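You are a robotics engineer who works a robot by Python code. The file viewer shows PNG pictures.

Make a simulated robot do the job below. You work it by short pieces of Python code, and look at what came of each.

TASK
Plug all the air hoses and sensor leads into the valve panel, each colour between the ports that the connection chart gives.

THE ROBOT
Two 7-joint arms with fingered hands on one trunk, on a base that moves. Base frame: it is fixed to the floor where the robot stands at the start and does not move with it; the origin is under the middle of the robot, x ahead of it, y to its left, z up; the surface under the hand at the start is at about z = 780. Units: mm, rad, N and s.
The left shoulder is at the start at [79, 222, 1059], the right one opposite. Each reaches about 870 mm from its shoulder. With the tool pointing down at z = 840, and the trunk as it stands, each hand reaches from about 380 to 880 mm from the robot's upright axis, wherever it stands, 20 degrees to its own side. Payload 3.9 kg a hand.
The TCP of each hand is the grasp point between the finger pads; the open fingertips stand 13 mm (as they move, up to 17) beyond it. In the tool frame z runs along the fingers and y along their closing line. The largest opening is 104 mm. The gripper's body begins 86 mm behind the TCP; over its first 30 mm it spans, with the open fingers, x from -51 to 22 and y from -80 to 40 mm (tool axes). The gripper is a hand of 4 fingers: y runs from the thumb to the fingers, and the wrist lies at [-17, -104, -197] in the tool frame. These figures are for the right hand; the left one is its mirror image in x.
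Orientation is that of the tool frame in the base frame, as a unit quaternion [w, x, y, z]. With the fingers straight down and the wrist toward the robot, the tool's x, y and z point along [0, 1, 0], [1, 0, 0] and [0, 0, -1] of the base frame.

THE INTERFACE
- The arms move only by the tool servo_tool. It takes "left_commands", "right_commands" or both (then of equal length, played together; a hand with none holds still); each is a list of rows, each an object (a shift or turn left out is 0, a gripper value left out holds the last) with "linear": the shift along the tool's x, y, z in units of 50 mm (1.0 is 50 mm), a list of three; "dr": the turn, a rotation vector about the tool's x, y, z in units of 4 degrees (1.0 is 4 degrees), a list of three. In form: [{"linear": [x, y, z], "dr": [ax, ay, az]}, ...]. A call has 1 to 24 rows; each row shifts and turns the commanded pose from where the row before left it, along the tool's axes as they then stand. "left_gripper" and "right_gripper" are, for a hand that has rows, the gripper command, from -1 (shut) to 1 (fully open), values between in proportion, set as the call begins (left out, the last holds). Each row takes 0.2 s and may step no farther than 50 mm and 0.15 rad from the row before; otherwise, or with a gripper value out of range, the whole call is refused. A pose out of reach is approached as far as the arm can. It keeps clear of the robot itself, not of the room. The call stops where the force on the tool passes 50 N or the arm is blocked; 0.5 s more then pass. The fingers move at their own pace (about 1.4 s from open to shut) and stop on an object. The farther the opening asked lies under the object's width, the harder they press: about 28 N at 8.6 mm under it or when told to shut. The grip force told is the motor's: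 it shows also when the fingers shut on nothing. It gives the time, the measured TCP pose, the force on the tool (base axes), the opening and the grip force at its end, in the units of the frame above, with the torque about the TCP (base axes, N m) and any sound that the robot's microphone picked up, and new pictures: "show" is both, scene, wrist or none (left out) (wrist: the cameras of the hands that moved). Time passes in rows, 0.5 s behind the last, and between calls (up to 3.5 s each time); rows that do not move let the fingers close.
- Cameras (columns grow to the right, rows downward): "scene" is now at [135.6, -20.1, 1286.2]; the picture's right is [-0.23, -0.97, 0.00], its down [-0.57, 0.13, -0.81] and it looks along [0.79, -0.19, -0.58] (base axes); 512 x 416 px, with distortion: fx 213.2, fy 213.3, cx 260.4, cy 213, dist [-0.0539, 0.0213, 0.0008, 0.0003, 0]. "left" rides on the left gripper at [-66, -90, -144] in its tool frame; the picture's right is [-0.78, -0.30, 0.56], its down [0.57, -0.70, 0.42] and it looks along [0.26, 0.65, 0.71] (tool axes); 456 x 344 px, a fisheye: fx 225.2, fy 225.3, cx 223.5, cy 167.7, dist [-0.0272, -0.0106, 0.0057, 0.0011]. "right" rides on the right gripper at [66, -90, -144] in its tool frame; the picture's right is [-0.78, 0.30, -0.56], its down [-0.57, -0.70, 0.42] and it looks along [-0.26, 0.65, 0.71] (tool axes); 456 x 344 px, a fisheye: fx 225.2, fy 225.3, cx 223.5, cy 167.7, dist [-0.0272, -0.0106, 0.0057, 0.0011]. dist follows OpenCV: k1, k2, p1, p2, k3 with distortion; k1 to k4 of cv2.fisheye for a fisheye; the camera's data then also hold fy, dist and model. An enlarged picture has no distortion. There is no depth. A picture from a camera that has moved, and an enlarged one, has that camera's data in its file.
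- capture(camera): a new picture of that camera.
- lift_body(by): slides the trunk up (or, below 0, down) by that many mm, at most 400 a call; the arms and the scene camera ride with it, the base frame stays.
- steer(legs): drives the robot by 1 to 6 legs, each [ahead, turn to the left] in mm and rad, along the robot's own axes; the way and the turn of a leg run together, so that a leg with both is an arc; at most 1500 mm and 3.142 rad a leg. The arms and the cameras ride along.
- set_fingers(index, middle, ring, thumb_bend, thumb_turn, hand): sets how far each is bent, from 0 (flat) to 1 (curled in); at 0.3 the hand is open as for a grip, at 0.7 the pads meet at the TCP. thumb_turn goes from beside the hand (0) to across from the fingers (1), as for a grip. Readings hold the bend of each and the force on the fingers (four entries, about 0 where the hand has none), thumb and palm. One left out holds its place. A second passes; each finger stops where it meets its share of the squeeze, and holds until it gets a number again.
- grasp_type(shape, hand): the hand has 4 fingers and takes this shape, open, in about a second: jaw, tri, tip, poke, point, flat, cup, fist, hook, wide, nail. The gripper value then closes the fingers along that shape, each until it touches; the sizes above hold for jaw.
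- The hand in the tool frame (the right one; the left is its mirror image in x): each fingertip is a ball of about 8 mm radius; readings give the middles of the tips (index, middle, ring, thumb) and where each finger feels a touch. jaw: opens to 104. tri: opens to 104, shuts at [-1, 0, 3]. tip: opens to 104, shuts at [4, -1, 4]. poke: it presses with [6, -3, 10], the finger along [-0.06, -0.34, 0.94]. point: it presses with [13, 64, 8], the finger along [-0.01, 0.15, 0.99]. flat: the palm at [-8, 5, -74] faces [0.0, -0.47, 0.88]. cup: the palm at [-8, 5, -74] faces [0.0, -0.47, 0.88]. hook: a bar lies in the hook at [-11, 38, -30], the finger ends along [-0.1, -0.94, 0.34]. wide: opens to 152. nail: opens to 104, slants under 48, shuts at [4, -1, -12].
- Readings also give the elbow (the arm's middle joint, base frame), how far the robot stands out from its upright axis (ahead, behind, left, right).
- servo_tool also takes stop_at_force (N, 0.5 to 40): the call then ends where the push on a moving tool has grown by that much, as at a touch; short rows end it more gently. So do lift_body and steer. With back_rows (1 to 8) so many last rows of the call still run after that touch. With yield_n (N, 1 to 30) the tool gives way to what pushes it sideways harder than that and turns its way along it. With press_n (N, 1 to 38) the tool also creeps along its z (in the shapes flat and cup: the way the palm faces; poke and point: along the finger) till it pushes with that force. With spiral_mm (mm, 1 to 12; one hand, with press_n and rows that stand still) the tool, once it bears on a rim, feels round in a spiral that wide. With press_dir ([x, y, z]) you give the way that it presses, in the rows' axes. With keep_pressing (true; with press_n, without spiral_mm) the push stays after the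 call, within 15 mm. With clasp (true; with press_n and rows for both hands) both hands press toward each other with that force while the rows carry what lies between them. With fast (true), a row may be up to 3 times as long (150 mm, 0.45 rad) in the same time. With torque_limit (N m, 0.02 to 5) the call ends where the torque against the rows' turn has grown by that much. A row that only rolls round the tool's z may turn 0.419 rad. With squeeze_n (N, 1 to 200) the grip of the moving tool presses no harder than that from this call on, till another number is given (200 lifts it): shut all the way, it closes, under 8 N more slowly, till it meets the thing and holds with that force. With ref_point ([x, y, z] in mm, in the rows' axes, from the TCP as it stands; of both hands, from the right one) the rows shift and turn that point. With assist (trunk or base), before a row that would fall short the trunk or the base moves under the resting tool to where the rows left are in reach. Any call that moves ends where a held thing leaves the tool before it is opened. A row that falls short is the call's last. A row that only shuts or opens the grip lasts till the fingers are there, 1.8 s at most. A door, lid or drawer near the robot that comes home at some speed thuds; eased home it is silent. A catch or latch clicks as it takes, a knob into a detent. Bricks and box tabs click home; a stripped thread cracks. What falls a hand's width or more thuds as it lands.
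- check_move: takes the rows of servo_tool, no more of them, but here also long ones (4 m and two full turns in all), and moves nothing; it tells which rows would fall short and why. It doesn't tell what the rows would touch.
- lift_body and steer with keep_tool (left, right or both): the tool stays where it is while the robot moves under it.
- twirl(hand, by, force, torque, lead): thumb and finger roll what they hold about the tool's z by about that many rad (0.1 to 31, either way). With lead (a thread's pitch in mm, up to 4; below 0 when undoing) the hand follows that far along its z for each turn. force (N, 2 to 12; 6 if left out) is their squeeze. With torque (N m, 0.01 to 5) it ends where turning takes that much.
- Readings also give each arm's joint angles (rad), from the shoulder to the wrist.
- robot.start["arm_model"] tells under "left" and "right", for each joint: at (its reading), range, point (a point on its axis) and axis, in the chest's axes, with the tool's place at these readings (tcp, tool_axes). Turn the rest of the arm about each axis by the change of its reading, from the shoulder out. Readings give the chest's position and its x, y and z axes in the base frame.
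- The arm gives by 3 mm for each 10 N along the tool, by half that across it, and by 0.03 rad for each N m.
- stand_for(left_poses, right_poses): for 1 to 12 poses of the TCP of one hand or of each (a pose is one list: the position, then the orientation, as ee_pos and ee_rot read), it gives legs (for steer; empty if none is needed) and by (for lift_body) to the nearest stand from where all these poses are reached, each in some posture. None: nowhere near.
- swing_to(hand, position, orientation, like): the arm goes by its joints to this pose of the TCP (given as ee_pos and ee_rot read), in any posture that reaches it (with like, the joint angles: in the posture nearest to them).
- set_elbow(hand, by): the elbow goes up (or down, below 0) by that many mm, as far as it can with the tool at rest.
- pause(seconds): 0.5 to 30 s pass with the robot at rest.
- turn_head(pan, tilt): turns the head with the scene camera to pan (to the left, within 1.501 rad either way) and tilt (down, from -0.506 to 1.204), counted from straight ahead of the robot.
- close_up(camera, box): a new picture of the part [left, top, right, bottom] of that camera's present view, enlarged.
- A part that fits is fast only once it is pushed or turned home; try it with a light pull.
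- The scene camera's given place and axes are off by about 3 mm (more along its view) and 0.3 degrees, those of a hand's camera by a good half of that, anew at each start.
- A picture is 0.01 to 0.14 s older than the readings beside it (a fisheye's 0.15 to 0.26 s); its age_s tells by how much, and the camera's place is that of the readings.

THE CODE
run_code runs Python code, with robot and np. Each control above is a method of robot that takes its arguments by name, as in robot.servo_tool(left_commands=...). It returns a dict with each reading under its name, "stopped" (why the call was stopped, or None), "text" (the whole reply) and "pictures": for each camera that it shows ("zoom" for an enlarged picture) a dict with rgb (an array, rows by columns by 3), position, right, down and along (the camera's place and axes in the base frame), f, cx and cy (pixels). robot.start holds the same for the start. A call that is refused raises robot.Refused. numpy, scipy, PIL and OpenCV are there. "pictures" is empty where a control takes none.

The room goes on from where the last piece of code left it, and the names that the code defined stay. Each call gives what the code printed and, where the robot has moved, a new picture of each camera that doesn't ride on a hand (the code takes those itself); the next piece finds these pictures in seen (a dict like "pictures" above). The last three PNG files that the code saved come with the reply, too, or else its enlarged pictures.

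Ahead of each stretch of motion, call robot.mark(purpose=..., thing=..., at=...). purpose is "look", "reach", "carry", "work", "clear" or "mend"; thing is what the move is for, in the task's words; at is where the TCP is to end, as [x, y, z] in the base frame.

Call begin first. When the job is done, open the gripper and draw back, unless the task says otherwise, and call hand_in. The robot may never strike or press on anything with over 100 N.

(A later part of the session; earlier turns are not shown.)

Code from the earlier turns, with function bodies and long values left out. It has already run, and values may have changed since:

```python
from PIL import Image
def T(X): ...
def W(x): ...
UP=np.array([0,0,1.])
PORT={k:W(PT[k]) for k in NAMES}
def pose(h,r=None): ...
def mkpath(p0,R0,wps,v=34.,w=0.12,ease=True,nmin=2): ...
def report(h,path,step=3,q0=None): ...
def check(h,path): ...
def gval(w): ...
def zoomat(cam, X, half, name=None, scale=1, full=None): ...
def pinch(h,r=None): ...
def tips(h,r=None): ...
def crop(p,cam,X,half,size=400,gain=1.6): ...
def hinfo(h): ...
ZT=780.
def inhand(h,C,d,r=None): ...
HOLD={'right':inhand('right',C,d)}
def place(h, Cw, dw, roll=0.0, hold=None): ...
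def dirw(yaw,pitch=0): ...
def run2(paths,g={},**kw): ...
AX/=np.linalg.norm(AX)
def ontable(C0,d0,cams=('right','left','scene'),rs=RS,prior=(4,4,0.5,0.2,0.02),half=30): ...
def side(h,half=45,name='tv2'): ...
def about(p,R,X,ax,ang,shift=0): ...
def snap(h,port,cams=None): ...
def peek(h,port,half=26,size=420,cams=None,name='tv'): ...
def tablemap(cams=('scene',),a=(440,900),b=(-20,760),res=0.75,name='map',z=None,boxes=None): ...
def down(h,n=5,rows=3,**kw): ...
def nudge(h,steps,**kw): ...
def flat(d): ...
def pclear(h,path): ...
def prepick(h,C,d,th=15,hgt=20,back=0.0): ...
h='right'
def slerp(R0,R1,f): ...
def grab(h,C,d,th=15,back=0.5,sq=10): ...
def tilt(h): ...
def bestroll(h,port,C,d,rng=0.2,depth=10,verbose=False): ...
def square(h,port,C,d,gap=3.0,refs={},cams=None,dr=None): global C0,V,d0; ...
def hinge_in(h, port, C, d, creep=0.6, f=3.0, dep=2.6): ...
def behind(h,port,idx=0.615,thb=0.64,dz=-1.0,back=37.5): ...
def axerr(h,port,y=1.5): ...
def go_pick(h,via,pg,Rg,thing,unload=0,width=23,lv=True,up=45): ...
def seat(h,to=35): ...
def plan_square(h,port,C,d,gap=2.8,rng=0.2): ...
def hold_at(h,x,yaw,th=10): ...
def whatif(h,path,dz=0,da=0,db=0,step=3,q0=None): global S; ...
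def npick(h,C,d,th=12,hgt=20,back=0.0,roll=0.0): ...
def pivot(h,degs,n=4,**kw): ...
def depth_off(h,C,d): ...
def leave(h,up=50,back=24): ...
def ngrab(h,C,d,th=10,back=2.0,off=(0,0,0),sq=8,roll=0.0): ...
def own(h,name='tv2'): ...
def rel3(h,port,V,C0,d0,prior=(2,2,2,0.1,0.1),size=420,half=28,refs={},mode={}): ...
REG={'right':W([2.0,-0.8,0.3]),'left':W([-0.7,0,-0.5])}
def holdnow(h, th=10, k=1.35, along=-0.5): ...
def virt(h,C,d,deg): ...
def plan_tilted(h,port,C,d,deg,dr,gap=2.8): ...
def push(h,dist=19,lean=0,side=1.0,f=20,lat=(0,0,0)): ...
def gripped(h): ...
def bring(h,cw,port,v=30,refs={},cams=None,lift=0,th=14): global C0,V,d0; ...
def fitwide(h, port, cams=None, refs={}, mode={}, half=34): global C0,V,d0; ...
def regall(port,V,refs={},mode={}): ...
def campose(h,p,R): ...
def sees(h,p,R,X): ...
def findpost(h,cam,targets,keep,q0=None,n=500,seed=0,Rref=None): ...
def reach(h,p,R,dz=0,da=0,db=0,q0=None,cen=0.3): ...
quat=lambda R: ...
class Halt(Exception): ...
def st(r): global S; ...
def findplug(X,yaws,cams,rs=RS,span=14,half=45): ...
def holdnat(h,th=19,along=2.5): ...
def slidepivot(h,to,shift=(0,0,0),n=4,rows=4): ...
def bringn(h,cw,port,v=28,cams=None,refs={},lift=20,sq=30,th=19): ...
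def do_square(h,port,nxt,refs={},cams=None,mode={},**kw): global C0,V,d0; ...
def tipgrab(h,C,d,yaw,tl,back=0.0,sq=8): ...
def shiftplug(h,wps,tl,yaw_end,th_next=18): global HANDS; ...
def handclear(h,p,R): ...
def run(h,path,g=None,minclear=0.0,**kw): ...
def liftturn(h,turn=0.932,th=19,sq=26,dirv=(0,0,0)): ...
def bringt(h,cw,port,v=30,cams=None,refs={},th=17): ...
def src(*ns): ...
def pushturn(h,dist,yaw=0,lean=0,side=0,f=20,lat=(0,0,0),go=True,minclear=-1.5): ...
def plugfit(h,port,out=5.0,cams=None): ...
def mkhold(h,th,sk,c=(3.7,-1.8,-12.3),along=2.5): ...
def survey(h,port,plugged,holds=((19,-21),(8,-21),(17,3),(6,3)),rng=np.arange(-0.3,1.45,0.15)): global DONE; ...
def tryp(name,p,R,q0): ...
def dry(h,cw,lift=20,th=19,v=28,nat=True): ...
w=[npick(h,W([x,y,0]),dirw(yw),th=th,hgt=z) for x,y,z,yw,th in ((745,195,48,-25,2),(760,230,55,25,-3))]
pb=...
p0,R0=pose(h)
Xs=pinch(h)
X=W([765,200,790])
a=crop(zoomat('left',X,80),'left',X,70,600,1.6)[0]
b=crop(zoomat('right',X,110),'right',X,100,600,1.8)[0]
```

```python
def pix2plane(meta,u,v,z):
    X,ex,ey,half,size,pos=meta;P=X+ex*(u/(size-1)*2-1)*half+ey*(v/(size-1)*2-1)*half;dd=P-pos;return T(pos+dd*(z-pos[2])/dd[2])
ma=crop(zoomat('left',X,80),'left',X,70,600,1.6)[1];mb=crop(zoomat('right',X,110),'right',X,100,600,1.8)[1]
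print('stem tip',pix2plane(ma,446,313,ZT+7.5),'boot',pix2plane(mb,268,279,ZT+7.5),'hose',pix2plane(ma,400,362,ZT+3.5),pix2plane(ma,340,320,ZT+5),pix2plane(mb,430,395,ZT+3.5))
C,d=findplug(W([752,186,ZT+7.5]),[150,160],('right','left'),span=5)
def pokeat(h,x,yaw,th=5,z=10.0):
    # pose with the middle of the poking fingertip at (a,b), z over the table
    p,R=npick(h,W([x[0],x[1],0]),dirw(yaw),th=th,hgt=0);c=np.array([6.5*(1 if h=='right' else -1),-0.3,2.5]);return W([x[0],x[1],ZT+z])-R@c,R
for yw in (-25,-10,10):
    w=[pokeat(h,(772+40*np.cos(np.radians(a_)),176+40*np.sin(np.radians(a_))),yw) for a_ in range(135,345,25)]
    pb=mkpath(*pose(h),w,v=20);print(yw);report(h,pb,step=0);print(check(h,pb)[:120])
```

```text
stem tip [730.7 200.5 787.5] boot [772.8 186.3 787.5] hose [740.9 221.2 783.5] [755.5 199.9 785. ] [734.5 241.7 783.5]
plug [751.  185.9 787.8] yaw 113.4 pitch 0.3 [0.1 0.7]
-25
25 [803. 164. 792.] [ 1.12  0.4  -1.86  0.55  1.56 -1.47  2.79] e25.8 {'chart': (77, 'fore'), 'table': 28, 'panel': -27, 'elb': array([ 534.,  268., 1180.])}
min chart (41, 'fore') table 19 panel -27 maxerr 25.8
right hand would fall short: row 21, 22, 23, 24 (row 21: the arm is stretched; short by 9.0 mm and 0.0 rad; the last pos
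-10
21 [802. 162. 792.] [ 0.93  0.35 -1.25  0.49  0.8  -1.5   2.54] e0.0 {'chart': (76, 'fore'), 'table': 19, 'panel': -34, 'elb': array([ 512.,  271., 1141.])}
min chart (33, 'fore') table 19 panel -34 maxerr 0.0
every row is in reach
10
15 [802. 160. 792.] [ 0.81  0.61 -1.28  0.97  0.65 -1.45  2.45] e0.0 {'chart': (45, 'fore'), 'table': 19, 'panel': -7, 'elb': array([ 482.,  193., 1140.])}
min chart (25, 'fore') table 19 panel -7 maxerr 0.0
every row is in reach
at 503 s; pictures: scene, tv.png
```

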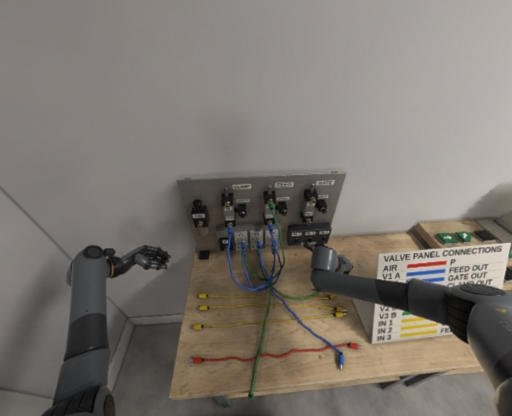

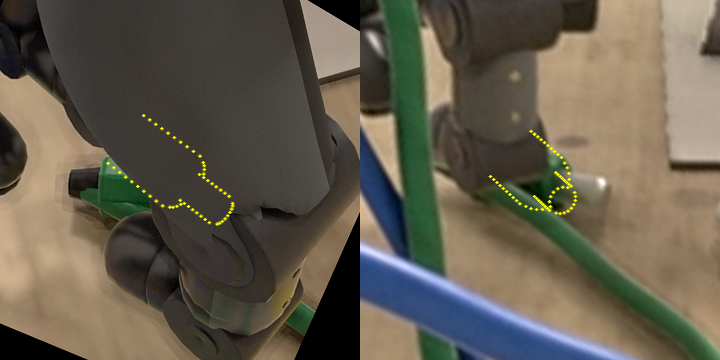

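```python
pk=pokeat(h,(737,210),10,th=8,z=36)
robot.mark(purpose='reach',thing='green plug: swing its stem towards the panel',at=pokeat(h,(737,210),10,th=8)[0].tolist())
run(h,mkpath(*pose(h),[pk],v=18,w=0.12))
st(robot.grasp_type(shape='poke',hand=h));hinfo(h);print(S[h+'_fingertips'],tips(h))
C,d=findplug(W([754.4,192.5,ZT+7.5]),[161],('right','left'),span=4)
X=W([750,200,790]);Image.fromarray(crop(zoomat('right',X,110),'right',X,90,600,1.8)[0]).save('tv2.png')
```

```text
t 504.9 right at [730.4 212.4 816. ] err [ 0.2  1.7 -1.6] rot 0.008 F [-0.3  0.5 -0.1] w 27.2 gf 0.1
t 506.5 w 0.0 gf 0.1 ff [0.0, 0.1, 0.0, 0.1, 0.0, 0.0] F [-0.8  1.2  0.2] tips [7.7, 4.0, 5.4] [15.7, 0.0, -35.1] touch None
[[7.7, 4.0, 5.4], [-11.2, -3.3, -40.4], [-30.5, -6.7, -50.5], [15.7, 0.0, -35.1]] [[738.4 206.9 811.5]
 [715.2 218.2 854.4]
 [695.5 224.7 861.9]
 [741.8 210.8 852.6]]
plug [755.6 195.3 787.2] yaw 148.1 pitch -1.7 [0.4 0.5]
at 506 s; pictures: scene, tv.png, tv2.png
```

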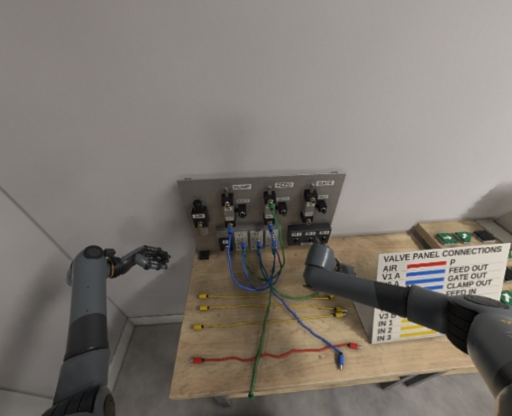

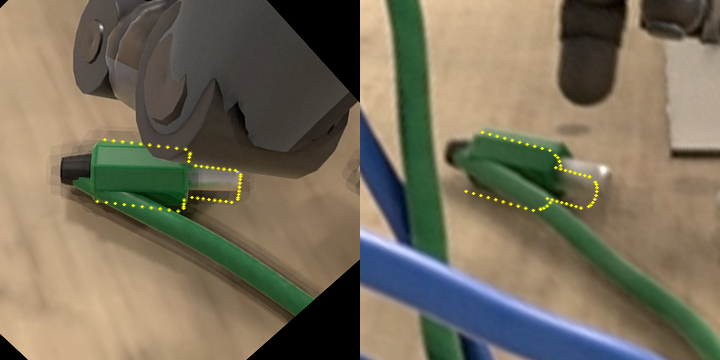

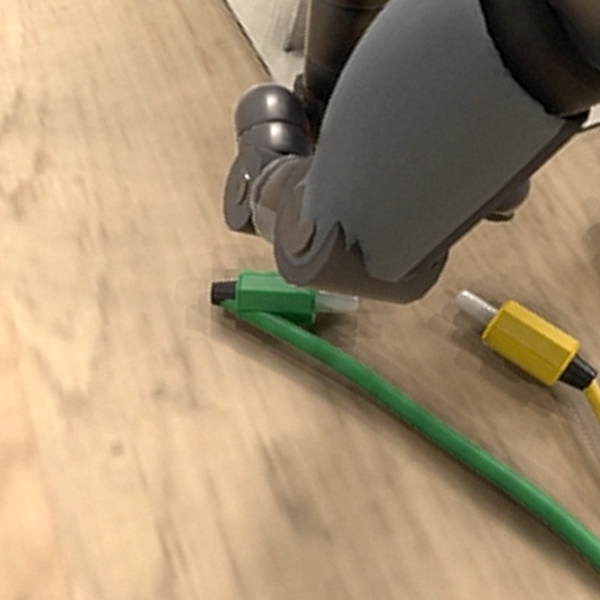

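```python
mb=crop(zoomat('right',X,110),'right',X,90,600,1.8)[1]
tp_=pix2plane(mb,357,302,ZT+7.5)[:2];bt=pix2plane(mb,212,293,ZT+7.5)[:2];hs=pix2plane(mb,335,363,ZT+3.5)[:2];print(tp_,bt,hs)
def pokeat(h,x,yaw,th=8,z=10.0):
    p,R=npick(h,W([x[0],x[1],0]),dirw(yaw),th=th,hgt=0);c=np.array([7.7*(1 if h=='right' else -1),4.0,5.0]);return W([x[0],x[1],ZT+z])-R@c,R
u=(tp_-bt)/np.linalg.norm(tp_-bt);y0=np.degrees(np.arctan2(u[1],u[0]));print(y0)
piv=bt+u*8
def fpos(piv,yw,r=31,lag=11.0):
    c,s=np.cos(np.radians(yw)),np.sin(np.radians(yw));return piv+r*np.array([c,s])+lag*np.array([s,-c])
x0=fpos(piv,y0,33,11.5);print(x0)
w=[pokeat(h,x0,10,z=22),pokeat(h,x0,10,z=13.5)]+[pokeat(h,fpos(piv,a_),10,z=z_) for a_,z_ in ((y0+12,12),(y0+32,10.5),(y0+55,10.5),(y0+78,10.5),(y0+100,10.5))]
pb=mkpath(*pose(h),w,v=9);report(h,pb,step=0)
robot.mark(purpose='work',thing='green plug: swing its stem towards the panel',at=w[-1][0].tolist())
run(h,pb);hinfo(h)
X=W([765,175,790]);im,mb=crop(zoomat('right',X,110),'right',X,80,600,1.8);Image.fromarray(np.hstack([im,crop(zoomat('left',X,80),'left',X,70,600,1.6)[0]])).save('tv2.png')
```

```text
[733.7 206.4] [773.1 185.8] [747.5 220.6]
152.4367562831072
[742.1 215. ]
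10 [739. 169. 794.] [ 0.65  0.82 -1.24  1.41  0.56 -1.55  2.64] e0.0 {'chart': (50, 'fore'), 'table': 22, 'panel': 64, 'elb': array([ 434.,  133., 1140.])}
min chart (50, 'fore') table 22 panel 64 maxerr 0.0
t 509.0 right at [738.8 166.4 796.8] err [ 0.3 -2.1  2.4] rot 0.008 F [-0.9 -0.4  0.3] w 0.0 gf 0.0
t 509.0 w 0.0 gf 0.0 ff [0.1, 0.0, 0.0, 0.1, 0.0, 0.1] F [-0.9 -0.4  0.3] tips [6.8, -0.1, 3.2] [6.9, -4.1, -40.6] touch None
at 509 s; pictures: scene, tv2.png
```

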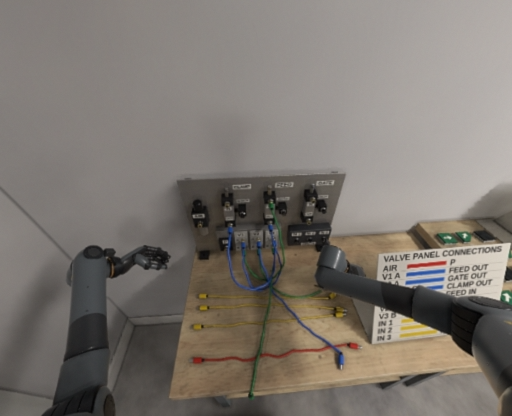

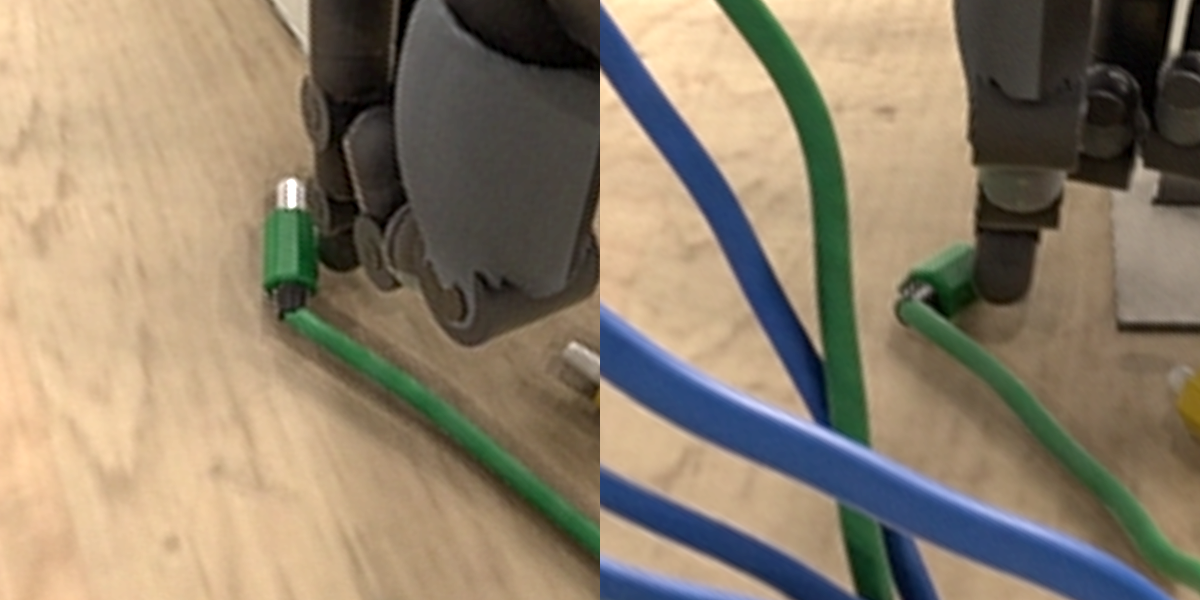

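```python
tp_=pix2plane(mb,291,181,ZT+7.5)[:2];bt=pix2plane(mb,289,313,ZT+7.5)[:2];u=(tp_-bt)/np.linalg.norm(tp_-bt);y0=np.degrees(np.arctan2(u[1],u[0]))%360;print(tp_,bt,y0,tips(h)[0],S[h+'_fingertips'][0])
def pokeat(h,x,yaw,th=8,z=10.0,c=(6.8,0.0,3.2)):
    p,R=npick(h,W([x[0],x[1],0]),dirw(yaw),th=th,hgt=0);c=np.array(c)*[1 if h=='right' else -1,1,1];return W([x[0],x[1],ZT+z])-R@c,R
piv=bt+u*2
ys=np.linspace(y0+6,358,6)
w=[pokeat(h,fpos(piv,a_,r=min(35,29+3*i),lag=12.5),10,th=8+i,z=10.5) for i,a_ in enumerate(ys)]
pb=mkpath(*pose(h),w,v=11);report(h,pb,step=4);print(pclear(h,pb),check(h,pb)[:100])
```

```text
[750.1 135.6] [768.7 176.4] 245.4912417567437 [745.9 165.4 794.6] [6.8, -0.1, 3.2]
0 [739. 161. 795.] [ 0.65  0.83 -1.24  1.4   0.56 -1.54  2.64] e0.0 {'chart': (45, 'fore'), 'table': 22, 'panel': 64, 'elb': array([ 433.,  130., 1141.])}
4 [765. 139. 793.] [ 0.68  0.81 -1.24  1.29  0.56 -1.44  2.59] e0.0 {'chart': (25, 'fore'), 'table': 21, 'panel': 44, 'elb': array([ 441.,  136., 1143.])}
8 [794. 159. 792.] [ 0.73  0.72 -1.25  1.18  0.55 -1.41  2.61] e0.0 {'chart': (34, 'fore'), 'table': 20, 'panel': 22, 'elb': array([ 457.,  158., 1138.])}
9 [795. 162. 792.] [ 0.73  0.72 -1.25  1.18  0.55 -1.41  2.61] e0.0 {'chart': (36, 'fore'), 'table': 20, 'panel': 21, 'elb': array([ 458.,  160., 1137.])}
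min chart (25, 'fore') table 20 panel 21 maxerr 0.0
((44.0, 'box285/11'), 9) every row is in reach
at 509 s; pictures: scene
```

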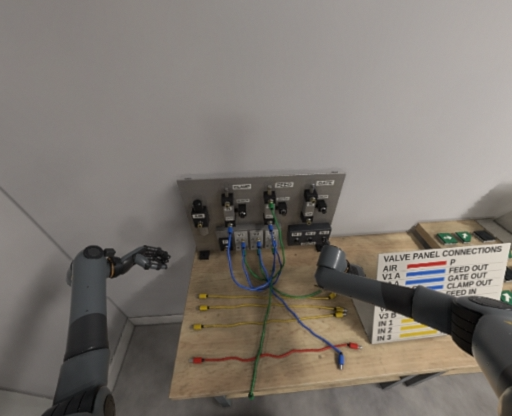

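```python
w=[pokeat(h,fpos(piv,a_,r=min(35,29+3*i),lag=12.5),max(2,8-3*i),th=8+i,z=10.0) for i,a_ in enumerate(ys)]
pb=mkpath(*pose(h),w,v=11);report(h,pb,step=0)
robot.mark(purpose='work',thing='green plug: swing its stem towards the panel',at=w[-1][0].tolist())
run(h,pb);hinfo(h)
X=W([785,175,790]);im,mb=crop(zoomat('right',X,110),'right',X,80,600,1.8);Image.fromarray(np.hstack([im,crop(zoomat('left',X,80),'left',X,70,600,1.6)[0]])).save('tv2.png')
C,d=findplug(W([790,175,ZT+7.5]),[-10,-30,10],('right',),span=12)
```

```text
9 [795. 163. 792.] [ 0.75  0.65 -1.23  1.08  0.6  -1.47  2.68] e0.0 {'chart': (43, 'fore'), 'table': 20, 'panel': 9, 'elb': array([ 468.,  178., 1134.])}
min chart (28, 'fore') table 20 panel 9 maxerr 0.0
t 511.3 right at [794.7 165.6 790.9] err [-0.7  2.7 -0.8] rot 0.006 F [-0.2 -1.   0.7] w 0.0 gf 0.0
t 511.3 w 0.0 gf 0.0 ff [1.1, 0.0, 0.1, 0.0, 0.1, 0.1] F [-0.2 -1.   0.7] tips [6.8, -0.1, 3.2] [6.9, -4.1, -40.6] touch [[1.9, 2.7, 10.7], None, None, None]
plug [787.9 173.4 787.7] yaw 1.2 pitch -0.6 [0.4]
at 511 s; pictures: scene, tv2.png, tv.png
```

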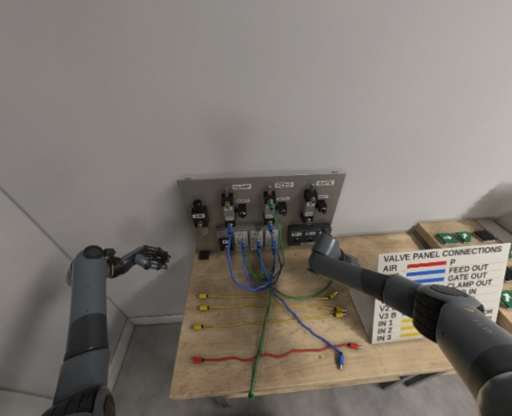

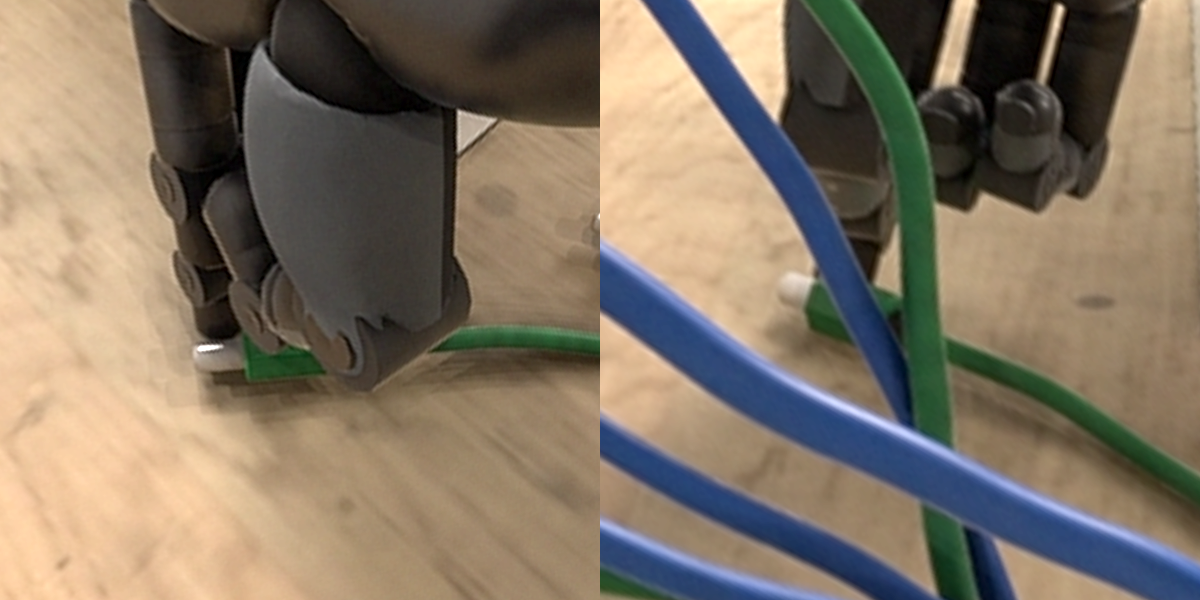

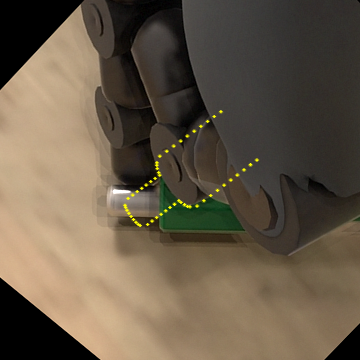

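```python
tp_=pix2plane(mb,196,355,ZT+7.5)[:2];bf=pix2plane(mb,300,354,ZT+7.5)[:2];u=(tp_-bf)/np.linalg.norm(tp_-bf);y0=np.degrees(np.arctan2(u[1],u[0]));print(tp_,bf,y0,tips(h)[0],pix2plane(mb,440,340,ZT+4),pix2plane(mb,590,343,ZT+3.5))
cc=tp_-25*u
C,d=ontable(W([cc[0],cc[1],ZT+7.5]),dirw(y0),cams=('right',),prior=(2,2,0.5,0.08,0.02))
```

```text
[814.6 166.5] [795.6 185.5] -45.1447565062755 [801.8 163.6 789.2] [765.2 208.3 784. ] [737.6 237.5 783.5]
plug [796.1 182.7 787.5] yaw -39.8 pitch -0.5 [0.5] ['right']
at 511 s; pictures: tv.png
```

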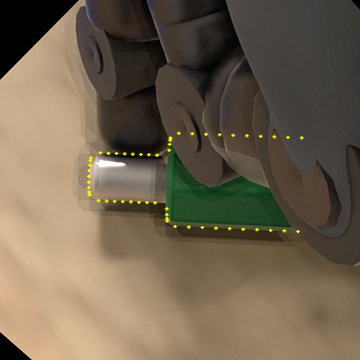

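```python
piv=T(C-12*d)[:2]
w=[pokeat(h,fpos(piv,a_,r=31,lag=12.0),2,th=12,z=11.0) for a_ in (-32,-20,-8)]
xe=fpos(piv,-8,r=31,lag=14.0)
Cn=W([*(piv+12*T(dirw(-10))[:2]),ZT+7.5])
pg,Rg=npick(h,Cn,dirw(-8),th=13,hgt=46,back=3)
pb=mkpath(*pose(h),w,v=8)+mkpath(*w[-1],[pokeat(h,xe,2,th=12,z=24),(pg,Rg)],v=12);report(h,pb,step=0);print(pclear(h,pb))
robot.mark(purpose='work',thing='green plug: swing its stem towards the panel',at=w[-1][0].tolist())
run(h,pb)
robot.mark(purpose='reach',thing='green hose from V2 B, free plug',at=Cn.tolist())
st(robot.grasp_type(shape='nail',hand=h));hinfo(h)
C,d=findplug(Cn,[-10,-25,5],('right',),span=10)
```

```text
8 [794. 189. 821.] [ 0.78  0.59 -1.15  1.09  0.63 -1.65  2.79] e0.0 {'chart': (63, 'fore'), 'table': 49, 'panel': -2, 'elb': array([ 479.,  193., 1134.])}
min chart (47, 'fore') table 21 panel -7 maxerr 0.0
((21.2, 'GATE SENSOR/11'), 8)
t 513.6 right at [794.8 188.5 819.6] err [ 0.6 -0.8 -1. ] rot 0.008 F [-0.6  0.5 -0.6] w 0.0 gf 0.1
t 514.5 w 96.6 gf 0.2 ff [0.1, 0.0, 0.0, 0.1, 0.1, 0.1] F [ 0.  -0.6 -0.1] tips [11.9, 57.5, 3.4] [0.1, -58.0, 1.7] touch None
plug [796.2 185.5 787.6] yaw -45.6 pitch -0.3 [0.3]
at 515 s; pictures: scene, tv.png
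```

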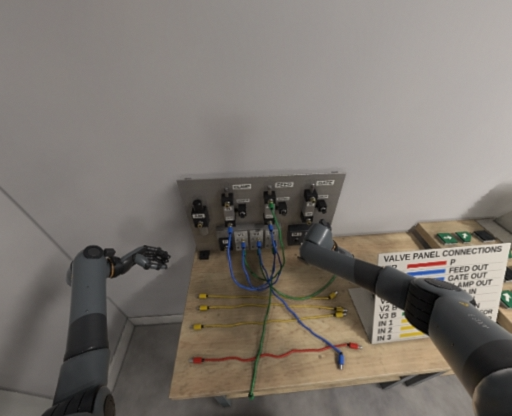

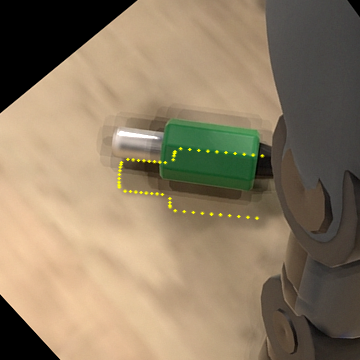

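```python
C,d=findplug(W([790,180,ZT+7.5]),[-45,-55],('right',),span=8)
for yw in (-22,-26,-30):
    for th in (6,10,14):
        p,R=npick(h,C,dirw(yw),th=th,hgt=0,back=2);pb=mkpath(*pose(h),[(p,R)],v=10);print(yw,th,pclear(h,pb)[0],check(h,pb)[:130])
```

```text
plug [792.6 177.6 787.4] yaw -49.4 pitch -1.0 [0.7]
-22 6 (-11.9, 'box285/11') right hand would fall short: row 6 (row 6: the arm is stretched; short by 4.0 mm and 0.017 rad; the last pose is in reach with the
-22 10 (-1.4, 'box285/11') every row is in reach
-22 14 (9.1, 'box285/11') every row is in reach
-26 6 (-13.4, 'box285/11') right hand would fall short: row 6 (row 6: the arm is stretched; short by 5.0 mm and 0.035 rad; the last pose is in reach with the
-26 10 (-3.8, 'box285/11') every row is in reach
-26 14 (6.3, 'box285/11') every row is in reach
-30 6 (-13.6, 'box285/11') right hand would fall short: row 5, 6 (row 5: the arm is stretched; short by 4.0 mm and 0.035 rad; the last pose is in reach with 
-30 10 (-5.7, 'box285/11') right hand would fall short: row 6 (row 6: the arm is stretched; short by 6.0 mm and 0.052 rad; the last pose is in reach with the
-30 14 (3.9, 'box285/11') every row is in reach
at 515 s; pictures: scene, tv.png
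```

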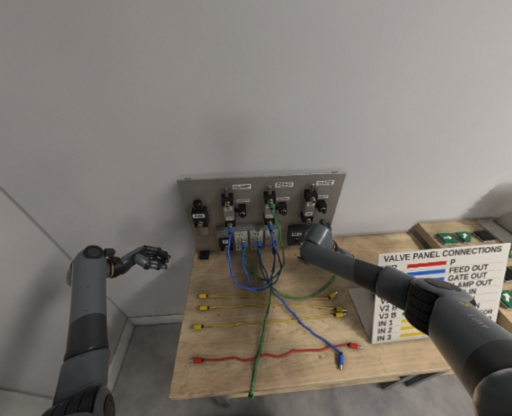

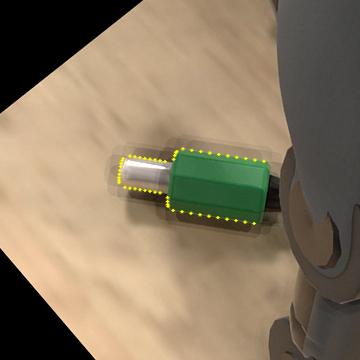

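```python
p,R=npick(h,C,dirw(-27),th=16,hgt=0,back=1.5);print(handclear(h,p,R),check(h,mkpath(*pose(h),[(p,R)],v=10))[:100])
robot.mark(purpose='reach',thing='green hose from V2 B, free plug',at=p.tolist())
run(h,mkpath(*pose(h),[npick(h,C,dirw(-27),th=16,hgt=24,back=1.5)],v=8,w=0.09,nmin=5),g=gval(31),squeeze_n=8);hinfo(h)
ngrab(h,C,dirw(-27),th=16,back=1.5);print(gripped(h));own(h)
```

```text
(10.2, 'box285/11') every row is in reach
t 516.4 right at [790.5 179.2 800.1] err [-0.2  0.2  1.6] rot 0.008 F [0.5 0.7 0.4] w 34.2 gf 2.2
t 516.4 w 34.2 gf 2.2 ff [0.0, 0.0, 0.0, 0.0, 0.0, 0.0] F [0.5 0.7 0.4] tips [9.3, 22.1, -12.7] [1.2, -26.5, -12.6] touch None
t 517.6 right at [790.5 177.6 775.9] err [-0.2 -1.4  0.4] rot 0.006 F [-0.5  0.5 -0.3] w 30.7 gf 0.1
t 518.3 w 31.3 gf 0.0 ff [2.9, 0.0, 0.0, 0.1, 1.1, 0.0] F [-0.4 -1.   4.3] tips [9.3, 22.1, -12.7] [0.2, -24.1, -13.1] touch [[4.2, 18.4, -5.0], None, None, [-4.2, -18.1, -6.1]]
 [779.6 158.  789.5] [806.4 196.7 788.9] [array([780.4, 162.8, 780.9]), None, None, array([800.6, 194.4, 780.8])] [787.9 170.9 773.5]
t 519.4 w 13.3 gf 3.3 ff [5.2, 0.0, 0.1, 0.0, 4.8, 0.0] F [0.5 0.6 6.3] tips [8.1, 11.1, -11.2] [1.3, -16.0, -13.8] touch [[5.4, 8.0, -7.3], None, None, [-1.9, -10.0, -8.7]]
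 [786.7 166.9 787.3] [800.8 191.1 788.9] [array([787.9, 170.3, 782.9]), None, None, array([795.5, 188.2, 782.9])] [790.  173.  775.3]
tips apart 28.1 z [787.3 788.9]
True
at 519 s; pictures: scene, tv2.png
```

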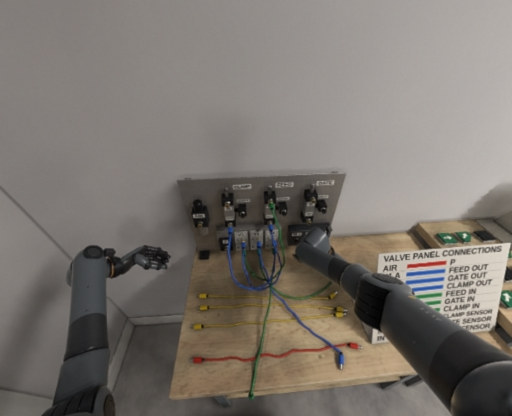

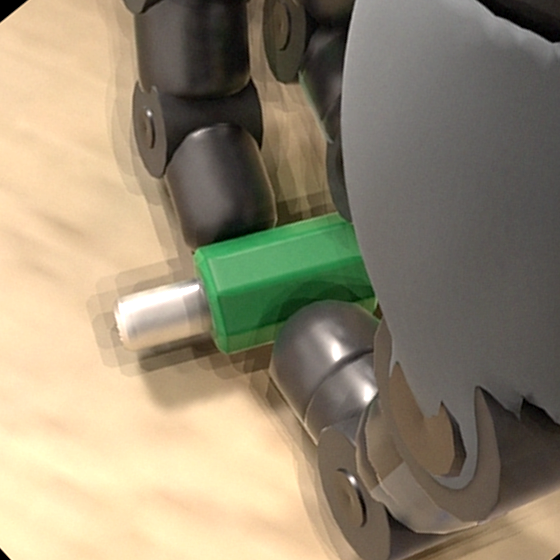

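```python
down(h,n=2.5,rows=3,right_gripper=-1,squeeze_n=12);print(gripped(h));own(h)
holdnat(h,16);p,R=pose(h);C,d=ontable(p+R@HOLD[h][0],dirw(-35),cams=('right',));print(inhand(h,C,d))
```

```text
t 520.6 w 8.8 gf 11.9 ff [10.9, 0.0, 0.0, 0.0, 13.2, 0.0] F [1.1 1.4 3. ] tips [7.5, 9.7, -12.7] [0.2, -15.8, -13.9] touch [[7.0, 5.4, -11.1], None, None, [0.2, -9.1, -12.6]]
 [786.7 168.2 788.4] [799.7 191.3 788.5] [array([789.7, 171.3, 786.9]), None, None, array([795.2, 186.4, 787. ])] [791.1 186.1 770.9]
tips apart 26.6 z [788.4 788.5]
True
plug [792.3 180.3 787.3] yaw -34.1 pitch 0.0 [0.5] ['right']
(array([  2.6,  -2.7, -12.4]), array([ 0.9, -0.2,  0.3]))
at 521 s; pictures: scene, tv2.png, tv.png
```

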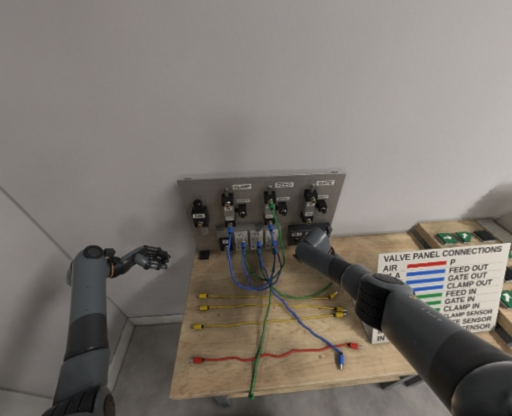

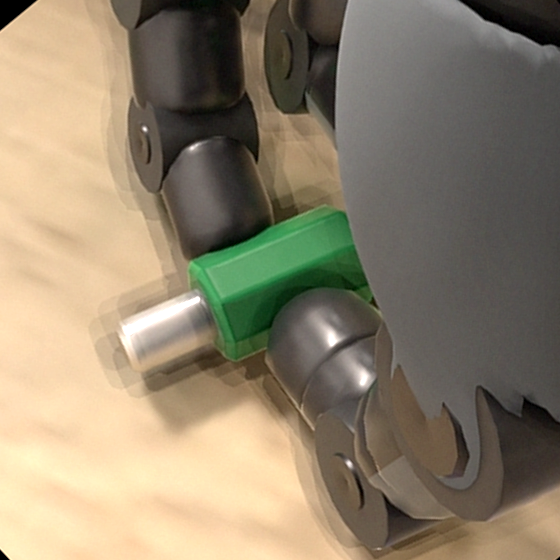

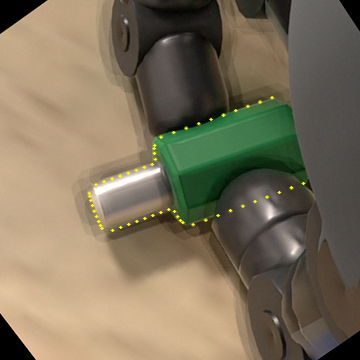

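```python
cw=[((786,186,806),-24,0.05),((770,225,870),-5,0.45),((795,290,1010),0,0.85),((838,306,1076),0,0.85)]
dry(h,cw,lift=0,th=14)
```

```text
0 [786. 183. 785.] [ 0.79  0.45 -1.05  0.81  0.69 -1.61  2.96] e0.0 {'chart': (68, 'fore'), 'table': 11, 'panel': -1, 'elb': array([ 488.,  233., 1122.])}
4 [768. 220. 842.] [ 0.56  0.79 -0.82  1.49  0.81 -1.57  2.76] e0.0 {'chart': (42, 'fore'), 'table': 57, 'panel': 37, 'elb': array([ 422.,  132., 1129.])}
8 [774. 267. 925.] [ 0.53  0.87 -0.6   1.66  1.11 -1.58  2.6 ] e0.0 {'chart': (52, 'hand'), 'table': 129, 'panel': 33, 'elb': array([ 411.,  110., 1144.])}
12 [ 801.  306. 1022.] [ 0.67  0.85 -0.49  1.66  1.29 -1.71  2.62] e0.0 {'chart': (92, 'hand'), 'table': 222, 'panel': 5, 'elb': array([ 444.,  119., 1167.])}
15 [ 834.  315. 1067.] [ 0.83  0.8  -0.5   1.52  1.32 -1.78  2.61] e0.0 {'chart': (139, 'hand'), 'table': 267, 'panel': -29, 'elb': array([ 480.,  139., 1191.])}
min chart (42, 'fore') table 11 panel -29 maxerr 0.0
((25.5, 'box285/11'), 0) every row is in reach
at 521 s; pictures: scene
```

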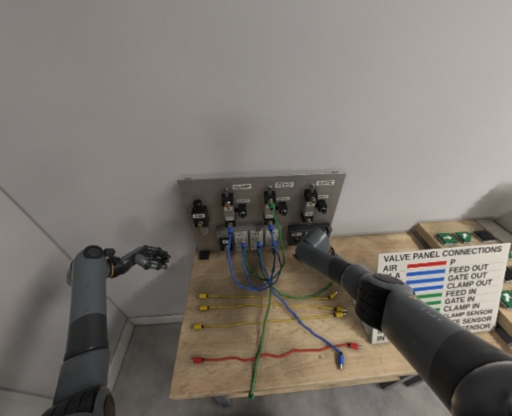

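```python
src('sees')
pl,Rl=pose('left');camL=pl+Rl@[-66,-90,-144];print(T(camL),T(pl),S['left_joint angles'])
pl2=pl+W([10,-50,85])
for k in ('GATE IN','IN 1','IN 2','IN 3','GATE OUT','FEED SENSOR','GATE SENSOR','CLAMP SENSOR','CLAMP IN'):
    print(k,np.round(sees('left',pl,Rl,PORT[k]-AX*10)),np.round(sees('left',pl2,Rl,PORT[k]-AX*10)))
pb=mkpath(pl,Rl,[(pl2,Rl)],v=12);report('left',pb,step=0);print(check('left',pb)[:100],len(pb))
```

```text
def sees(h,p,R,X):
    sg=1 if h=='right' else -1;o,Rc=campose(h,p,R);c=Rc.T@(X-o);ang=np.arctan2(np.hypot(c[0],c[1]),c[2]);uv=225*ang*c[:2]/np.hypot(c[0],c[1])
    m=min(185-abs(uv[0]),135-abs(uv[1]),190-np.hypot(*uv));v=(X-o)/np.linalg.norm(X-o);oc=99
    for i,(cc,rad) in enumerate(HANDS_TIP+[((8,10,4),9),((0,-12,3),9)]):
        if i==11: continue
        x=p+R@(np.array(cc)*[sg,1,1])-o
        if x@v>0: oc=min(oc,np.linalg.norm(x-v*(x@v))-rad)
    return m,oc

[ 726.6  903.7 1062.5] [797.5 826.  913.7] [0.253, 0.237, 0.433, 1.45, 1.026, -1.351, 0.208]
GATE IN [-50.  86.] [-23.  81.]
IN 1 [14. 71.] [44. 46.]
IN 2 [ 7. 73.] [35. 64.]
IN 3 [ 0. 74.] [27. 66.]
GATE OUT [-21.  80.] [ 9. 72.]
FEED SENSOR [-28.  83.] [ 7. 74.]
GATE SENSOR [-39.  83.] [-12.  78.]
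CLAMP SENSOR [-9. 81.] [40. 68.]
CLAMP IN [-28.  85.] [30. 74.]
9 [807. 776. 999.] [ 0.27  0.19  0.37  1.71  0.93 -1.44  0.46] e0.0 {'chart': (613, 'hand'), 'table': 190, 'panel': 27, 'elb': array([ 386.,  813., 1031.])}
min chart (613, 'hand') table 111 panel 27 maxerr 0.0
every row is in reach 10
at 521 s; pictures: scene
```

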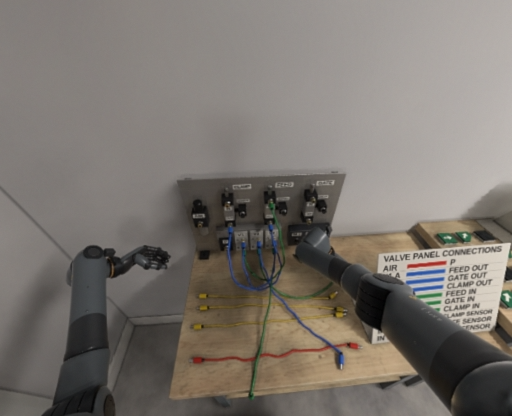

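```python
o,Rc=campose('left',pl2,Rl);v=PORT['GATE IN']-o;v/=np.linalg.norm(v);ax=np.cross(Rc[:,2],v);ax/=np.linalg.norm(ax)
pl3,Rl3=about(pl2,Rl,o,ax,0.16)
print(T(pl3),[ (k,np.round(sees('left',pl3,Rl3,PORT[k]-AX*10)).tolist()) for k in ('GATE IN','IN 1','IN 3','GATE SENSOR')])
pL=mkpath(pl,Rl,[(pl3,Rl3)],v=9,w=0.02);report('left',pL,step=0);print(pclear('left',pL))
assert 'every row' in check('left',pL) and pclear('left',pL)[0][0]>15
holdnat(h,14,along=-1.0);p,R=pose(h)
pR=mkpath(p,R,[place(h,W(x),dirw(y),r_) for x,y,r_ in cw],v=28);assert pclear(h,pR)[0][0]>10
robot.mark(purpose='carry',thing='green hose plug to GATE IN',at=pR[-1][0].tolist())
run2({'right':pR,'left':pL},squeeze_n=30);hinfo(h)
REG.pop('left',None)
C,d=fitwide(h,'GATE IN')
nxt=plan_square(h,'GATE IN',C,d);print(check(h,[nxt]))
```

```text
[ 802.6  751.3 1012. ] [('GATE IN', [13.0, 74.0]), ('IN 1', [78.0, 45.0]), ('IN 3', [61.0, 46.0]), ('GATE SENSOR', [24.0, 70.0])]
15 [ 803.  751. 1012.] [ 0.29  0.17  0.4   1.67  1.07 -1.48  0.42] e0.0 {'chart': (592, 'hand'), 'table': 193, 'panel': 30, 'elb': array([ 392.,  806., 1033.])}
min chart (592, 'hand') table 109 panel 30 maxerr 0.0
((64.7, 'box700/0'), 15)
t 524.3 right at [ 837.6  317.5 1065.5] err [-0.4  2.  -1.7] rot 0.008 F [-0.2 -0.5 -1. ] w 6.7 gf 12.7
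t 524.3 left at [ 803.5  751.1 1014.4] err [ 0.9 -0.2  2.4] rot 0.004 F [-0.1  0.3  0.3] w 25.2 gf 0.0
t 524.3 w 6.7 gf 12.7 ff [13.8, 0.1, 0.0, 0.0, 13.6, 0.1] F [-0.2 -0.5 -1. ] tips [8.1, 8.5, -11.5] [0.0, -15.3, -12.6] touch [[6.8, 3.8, -10.9], None, None, [0.9, -10.3, -12.6]]
right cyl [ 1.6 -1.8 -1.1] 0.69 ring [-0.3  0.7  0.4] 0.33 cyl
left cyl [-0.7 -0.2 -0.2] 0.95 ring [-1.3 -0.3 -0.2] 0.56 ring
axis [ 0.995 -0.095 -0.016] hold [  1.1  -0.9 -10.2] [ 0.944 -0.275  0.18 ] [0.6 0.7] tip-port [-19.6   1.6  -4.3]
plug centre from the pinch: along -3.1, outward 2.4
roll -0.0 (14.6, 'GATE IN/8') cam [ 916.7  235.1 1230.7]
every row is in reach
at 527 s; pictures: scene, tv.png
```

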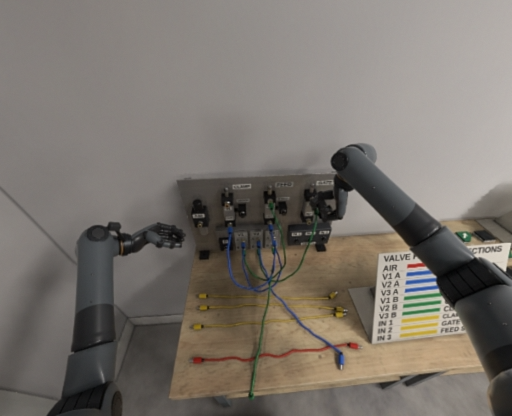

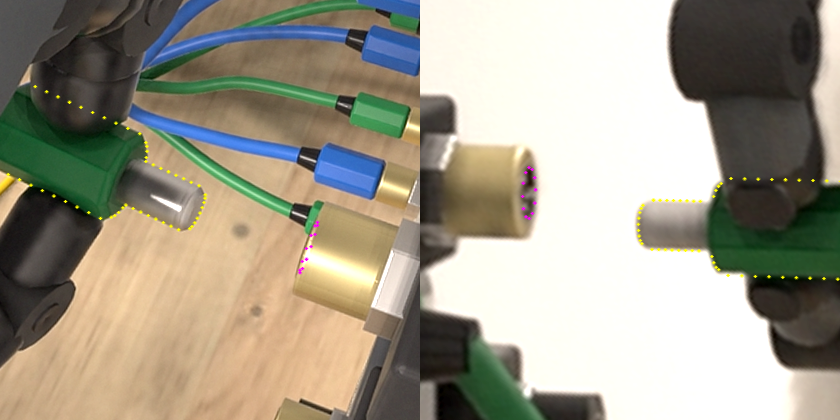

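```python
C,d=do_square(h,'GATE IN',nxt)
```

```text
t 527.9 right at [ 852.8  312.1 1068.5] err [-1.  -1.6 -1. ] rot 0.009 F [0. 0. 0.] w 6.6 gf 12.6
t 527.9 w 6.6 gf 12.6 ff [14.1, 0.0, 0.0, 0.0, 13.8, 0.0] F [0. 0. 0.] tips [8.1, 8.5, -11.5] [1.1, -15.3, -13.8] touch [[7.4, 4.0, -10.8], None, None, [1.9, -9.5, -13.4]]
right cyl [ 1.6 -0.1 -0.4] 0.70 ring [-1.2 -2.6 -1. ] 0.47 cyl
left cyl [-0.9 -0.2 -0. ] 0.96 ring [-1.5 -0.3 -0.6] 0.53 ring
axis [ 0.993 -0.12   0.022] hold [ 2.1 -2.6 -9.8] [ 0.97  -0.23   0.079] [0.7 0.7] tip-port [-2.5 -3.6  0.5]
plug centre from the pinch: along -2.3, outward 3.0
at 528 s; pictures: scene, tv.png
```

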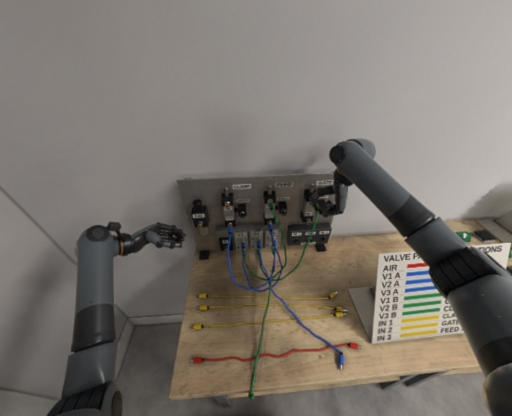

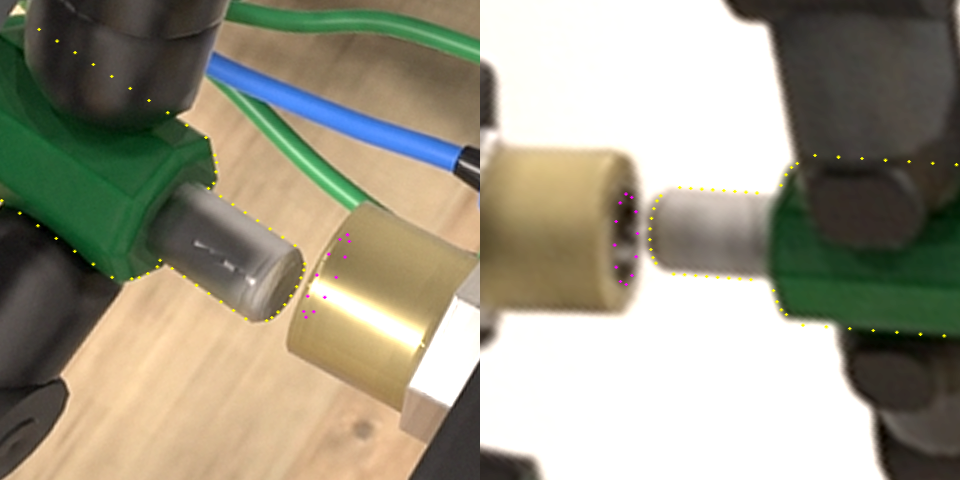

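```python
robot.mark(purpose='work',thing='green hose plug into GATE IN',at=(pose(h)[0]+AX*15).tolist())
r,lat=hinge_in(h,'GATE IN',C,d,creep=0.8,dep=3.0);print(lat);peek(h,'GATE IN')
```

```text
STOPPED: stopped in row 3 (right hand): the force on the tool changed by as much as was asked; the commanded pose now lies on the row's line, as far along as the tool got
moved [ 4.6  5.4 -0.4] cpt [ 868.4  287.8 1129.5] ['stopped in row 3 (right hand): the force on the tool changed']
t 529.6 w 7.2 gf 16.8 ff [17.8, 0.0, 0.0, 0.0, 17.4, 0.0] F [-0.1 -0.8 -0.4] tips [7.9, 9.5, -11.9] [-0.3, -15.3, -14.2] touch [[7.7, 4.0, -11.9], None, None, [2.1, -9.6, -12.4]]
depth 2.121831875857171
[ 0.  -3.5  1. ]
at 530 s; pictures: scene, tv.png
```

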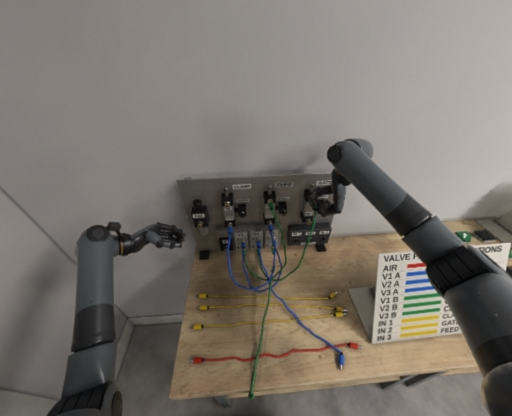

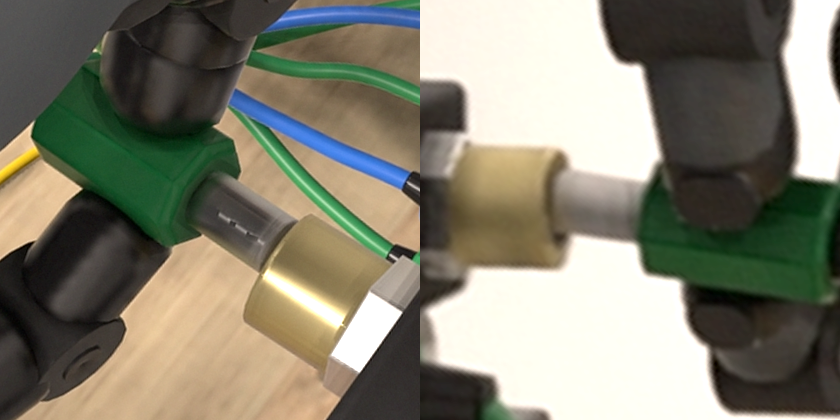

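```python
holdsave=HOLD[h];HOLD[h]=inhand(h,C,d) if False else HOLD[h]
V,C0,d0=snap(h,'GATE IN');C,d=rel3(h,'GATE IN',V,PORT['GATE IN']-23.5*d,d,half=22,size=480)
lat=-T(C-PORT['GATE IN']+d*2.5)*[0,1,1];print(lat)
r=nudge(h,[lat*0.4+[0.7,0,0],lat*0.4+[1.3,0,0],lat*0.2+[2,0,0],(2,0,0)],stop_at_force=7);peek(h,'GATE IN',name='tv2')
```

```text
right cyl [ 1.  -1.1 -0.7] 0.79 ring [-4.3 -0.6  0.8] 0.47 cyl
left cyl [-0.8 -0.2 -0. ] 0.89 ring [-4.3 -1.2  0.5] 0.29 cyl
axis [ 0.974 -0.171  0.148] hold [ 0.9 -0.8 -9.3] [ 0.956 -0.289 -0.044] [0.6 0.7] tip-port [0.  0.2 1.7]
plug centre from the pinch: along -3.6, outward 3.4
[ 0.  -4.1  1.6]
STOPPED: stopped in row 4 (right hand): the force on the tool changed by as much as was asked; the commanded pose now lies on the row's line, as far along as the tool got
moved [-0.1 -5.5  1.2] cpt [ 853.1  304.2 1070.1] ['stopped in row 4 (right hand): the force on the tool changed']
t 538.0 w 6.7 gf 27.7 ff [26.6, 0.1, 0.0, 0.0, 25.5, 0.0] F [-2.2  1.  -2. ] tips [7.9, 9.5, -11.9] [-1.5, -13.7, -14.4] touch [[6.5, 4.8, -12.4], None, None, [1.8, -8.5, -14.4]]
at 538 s; pictures: scene, tv.png, tv2.png
```

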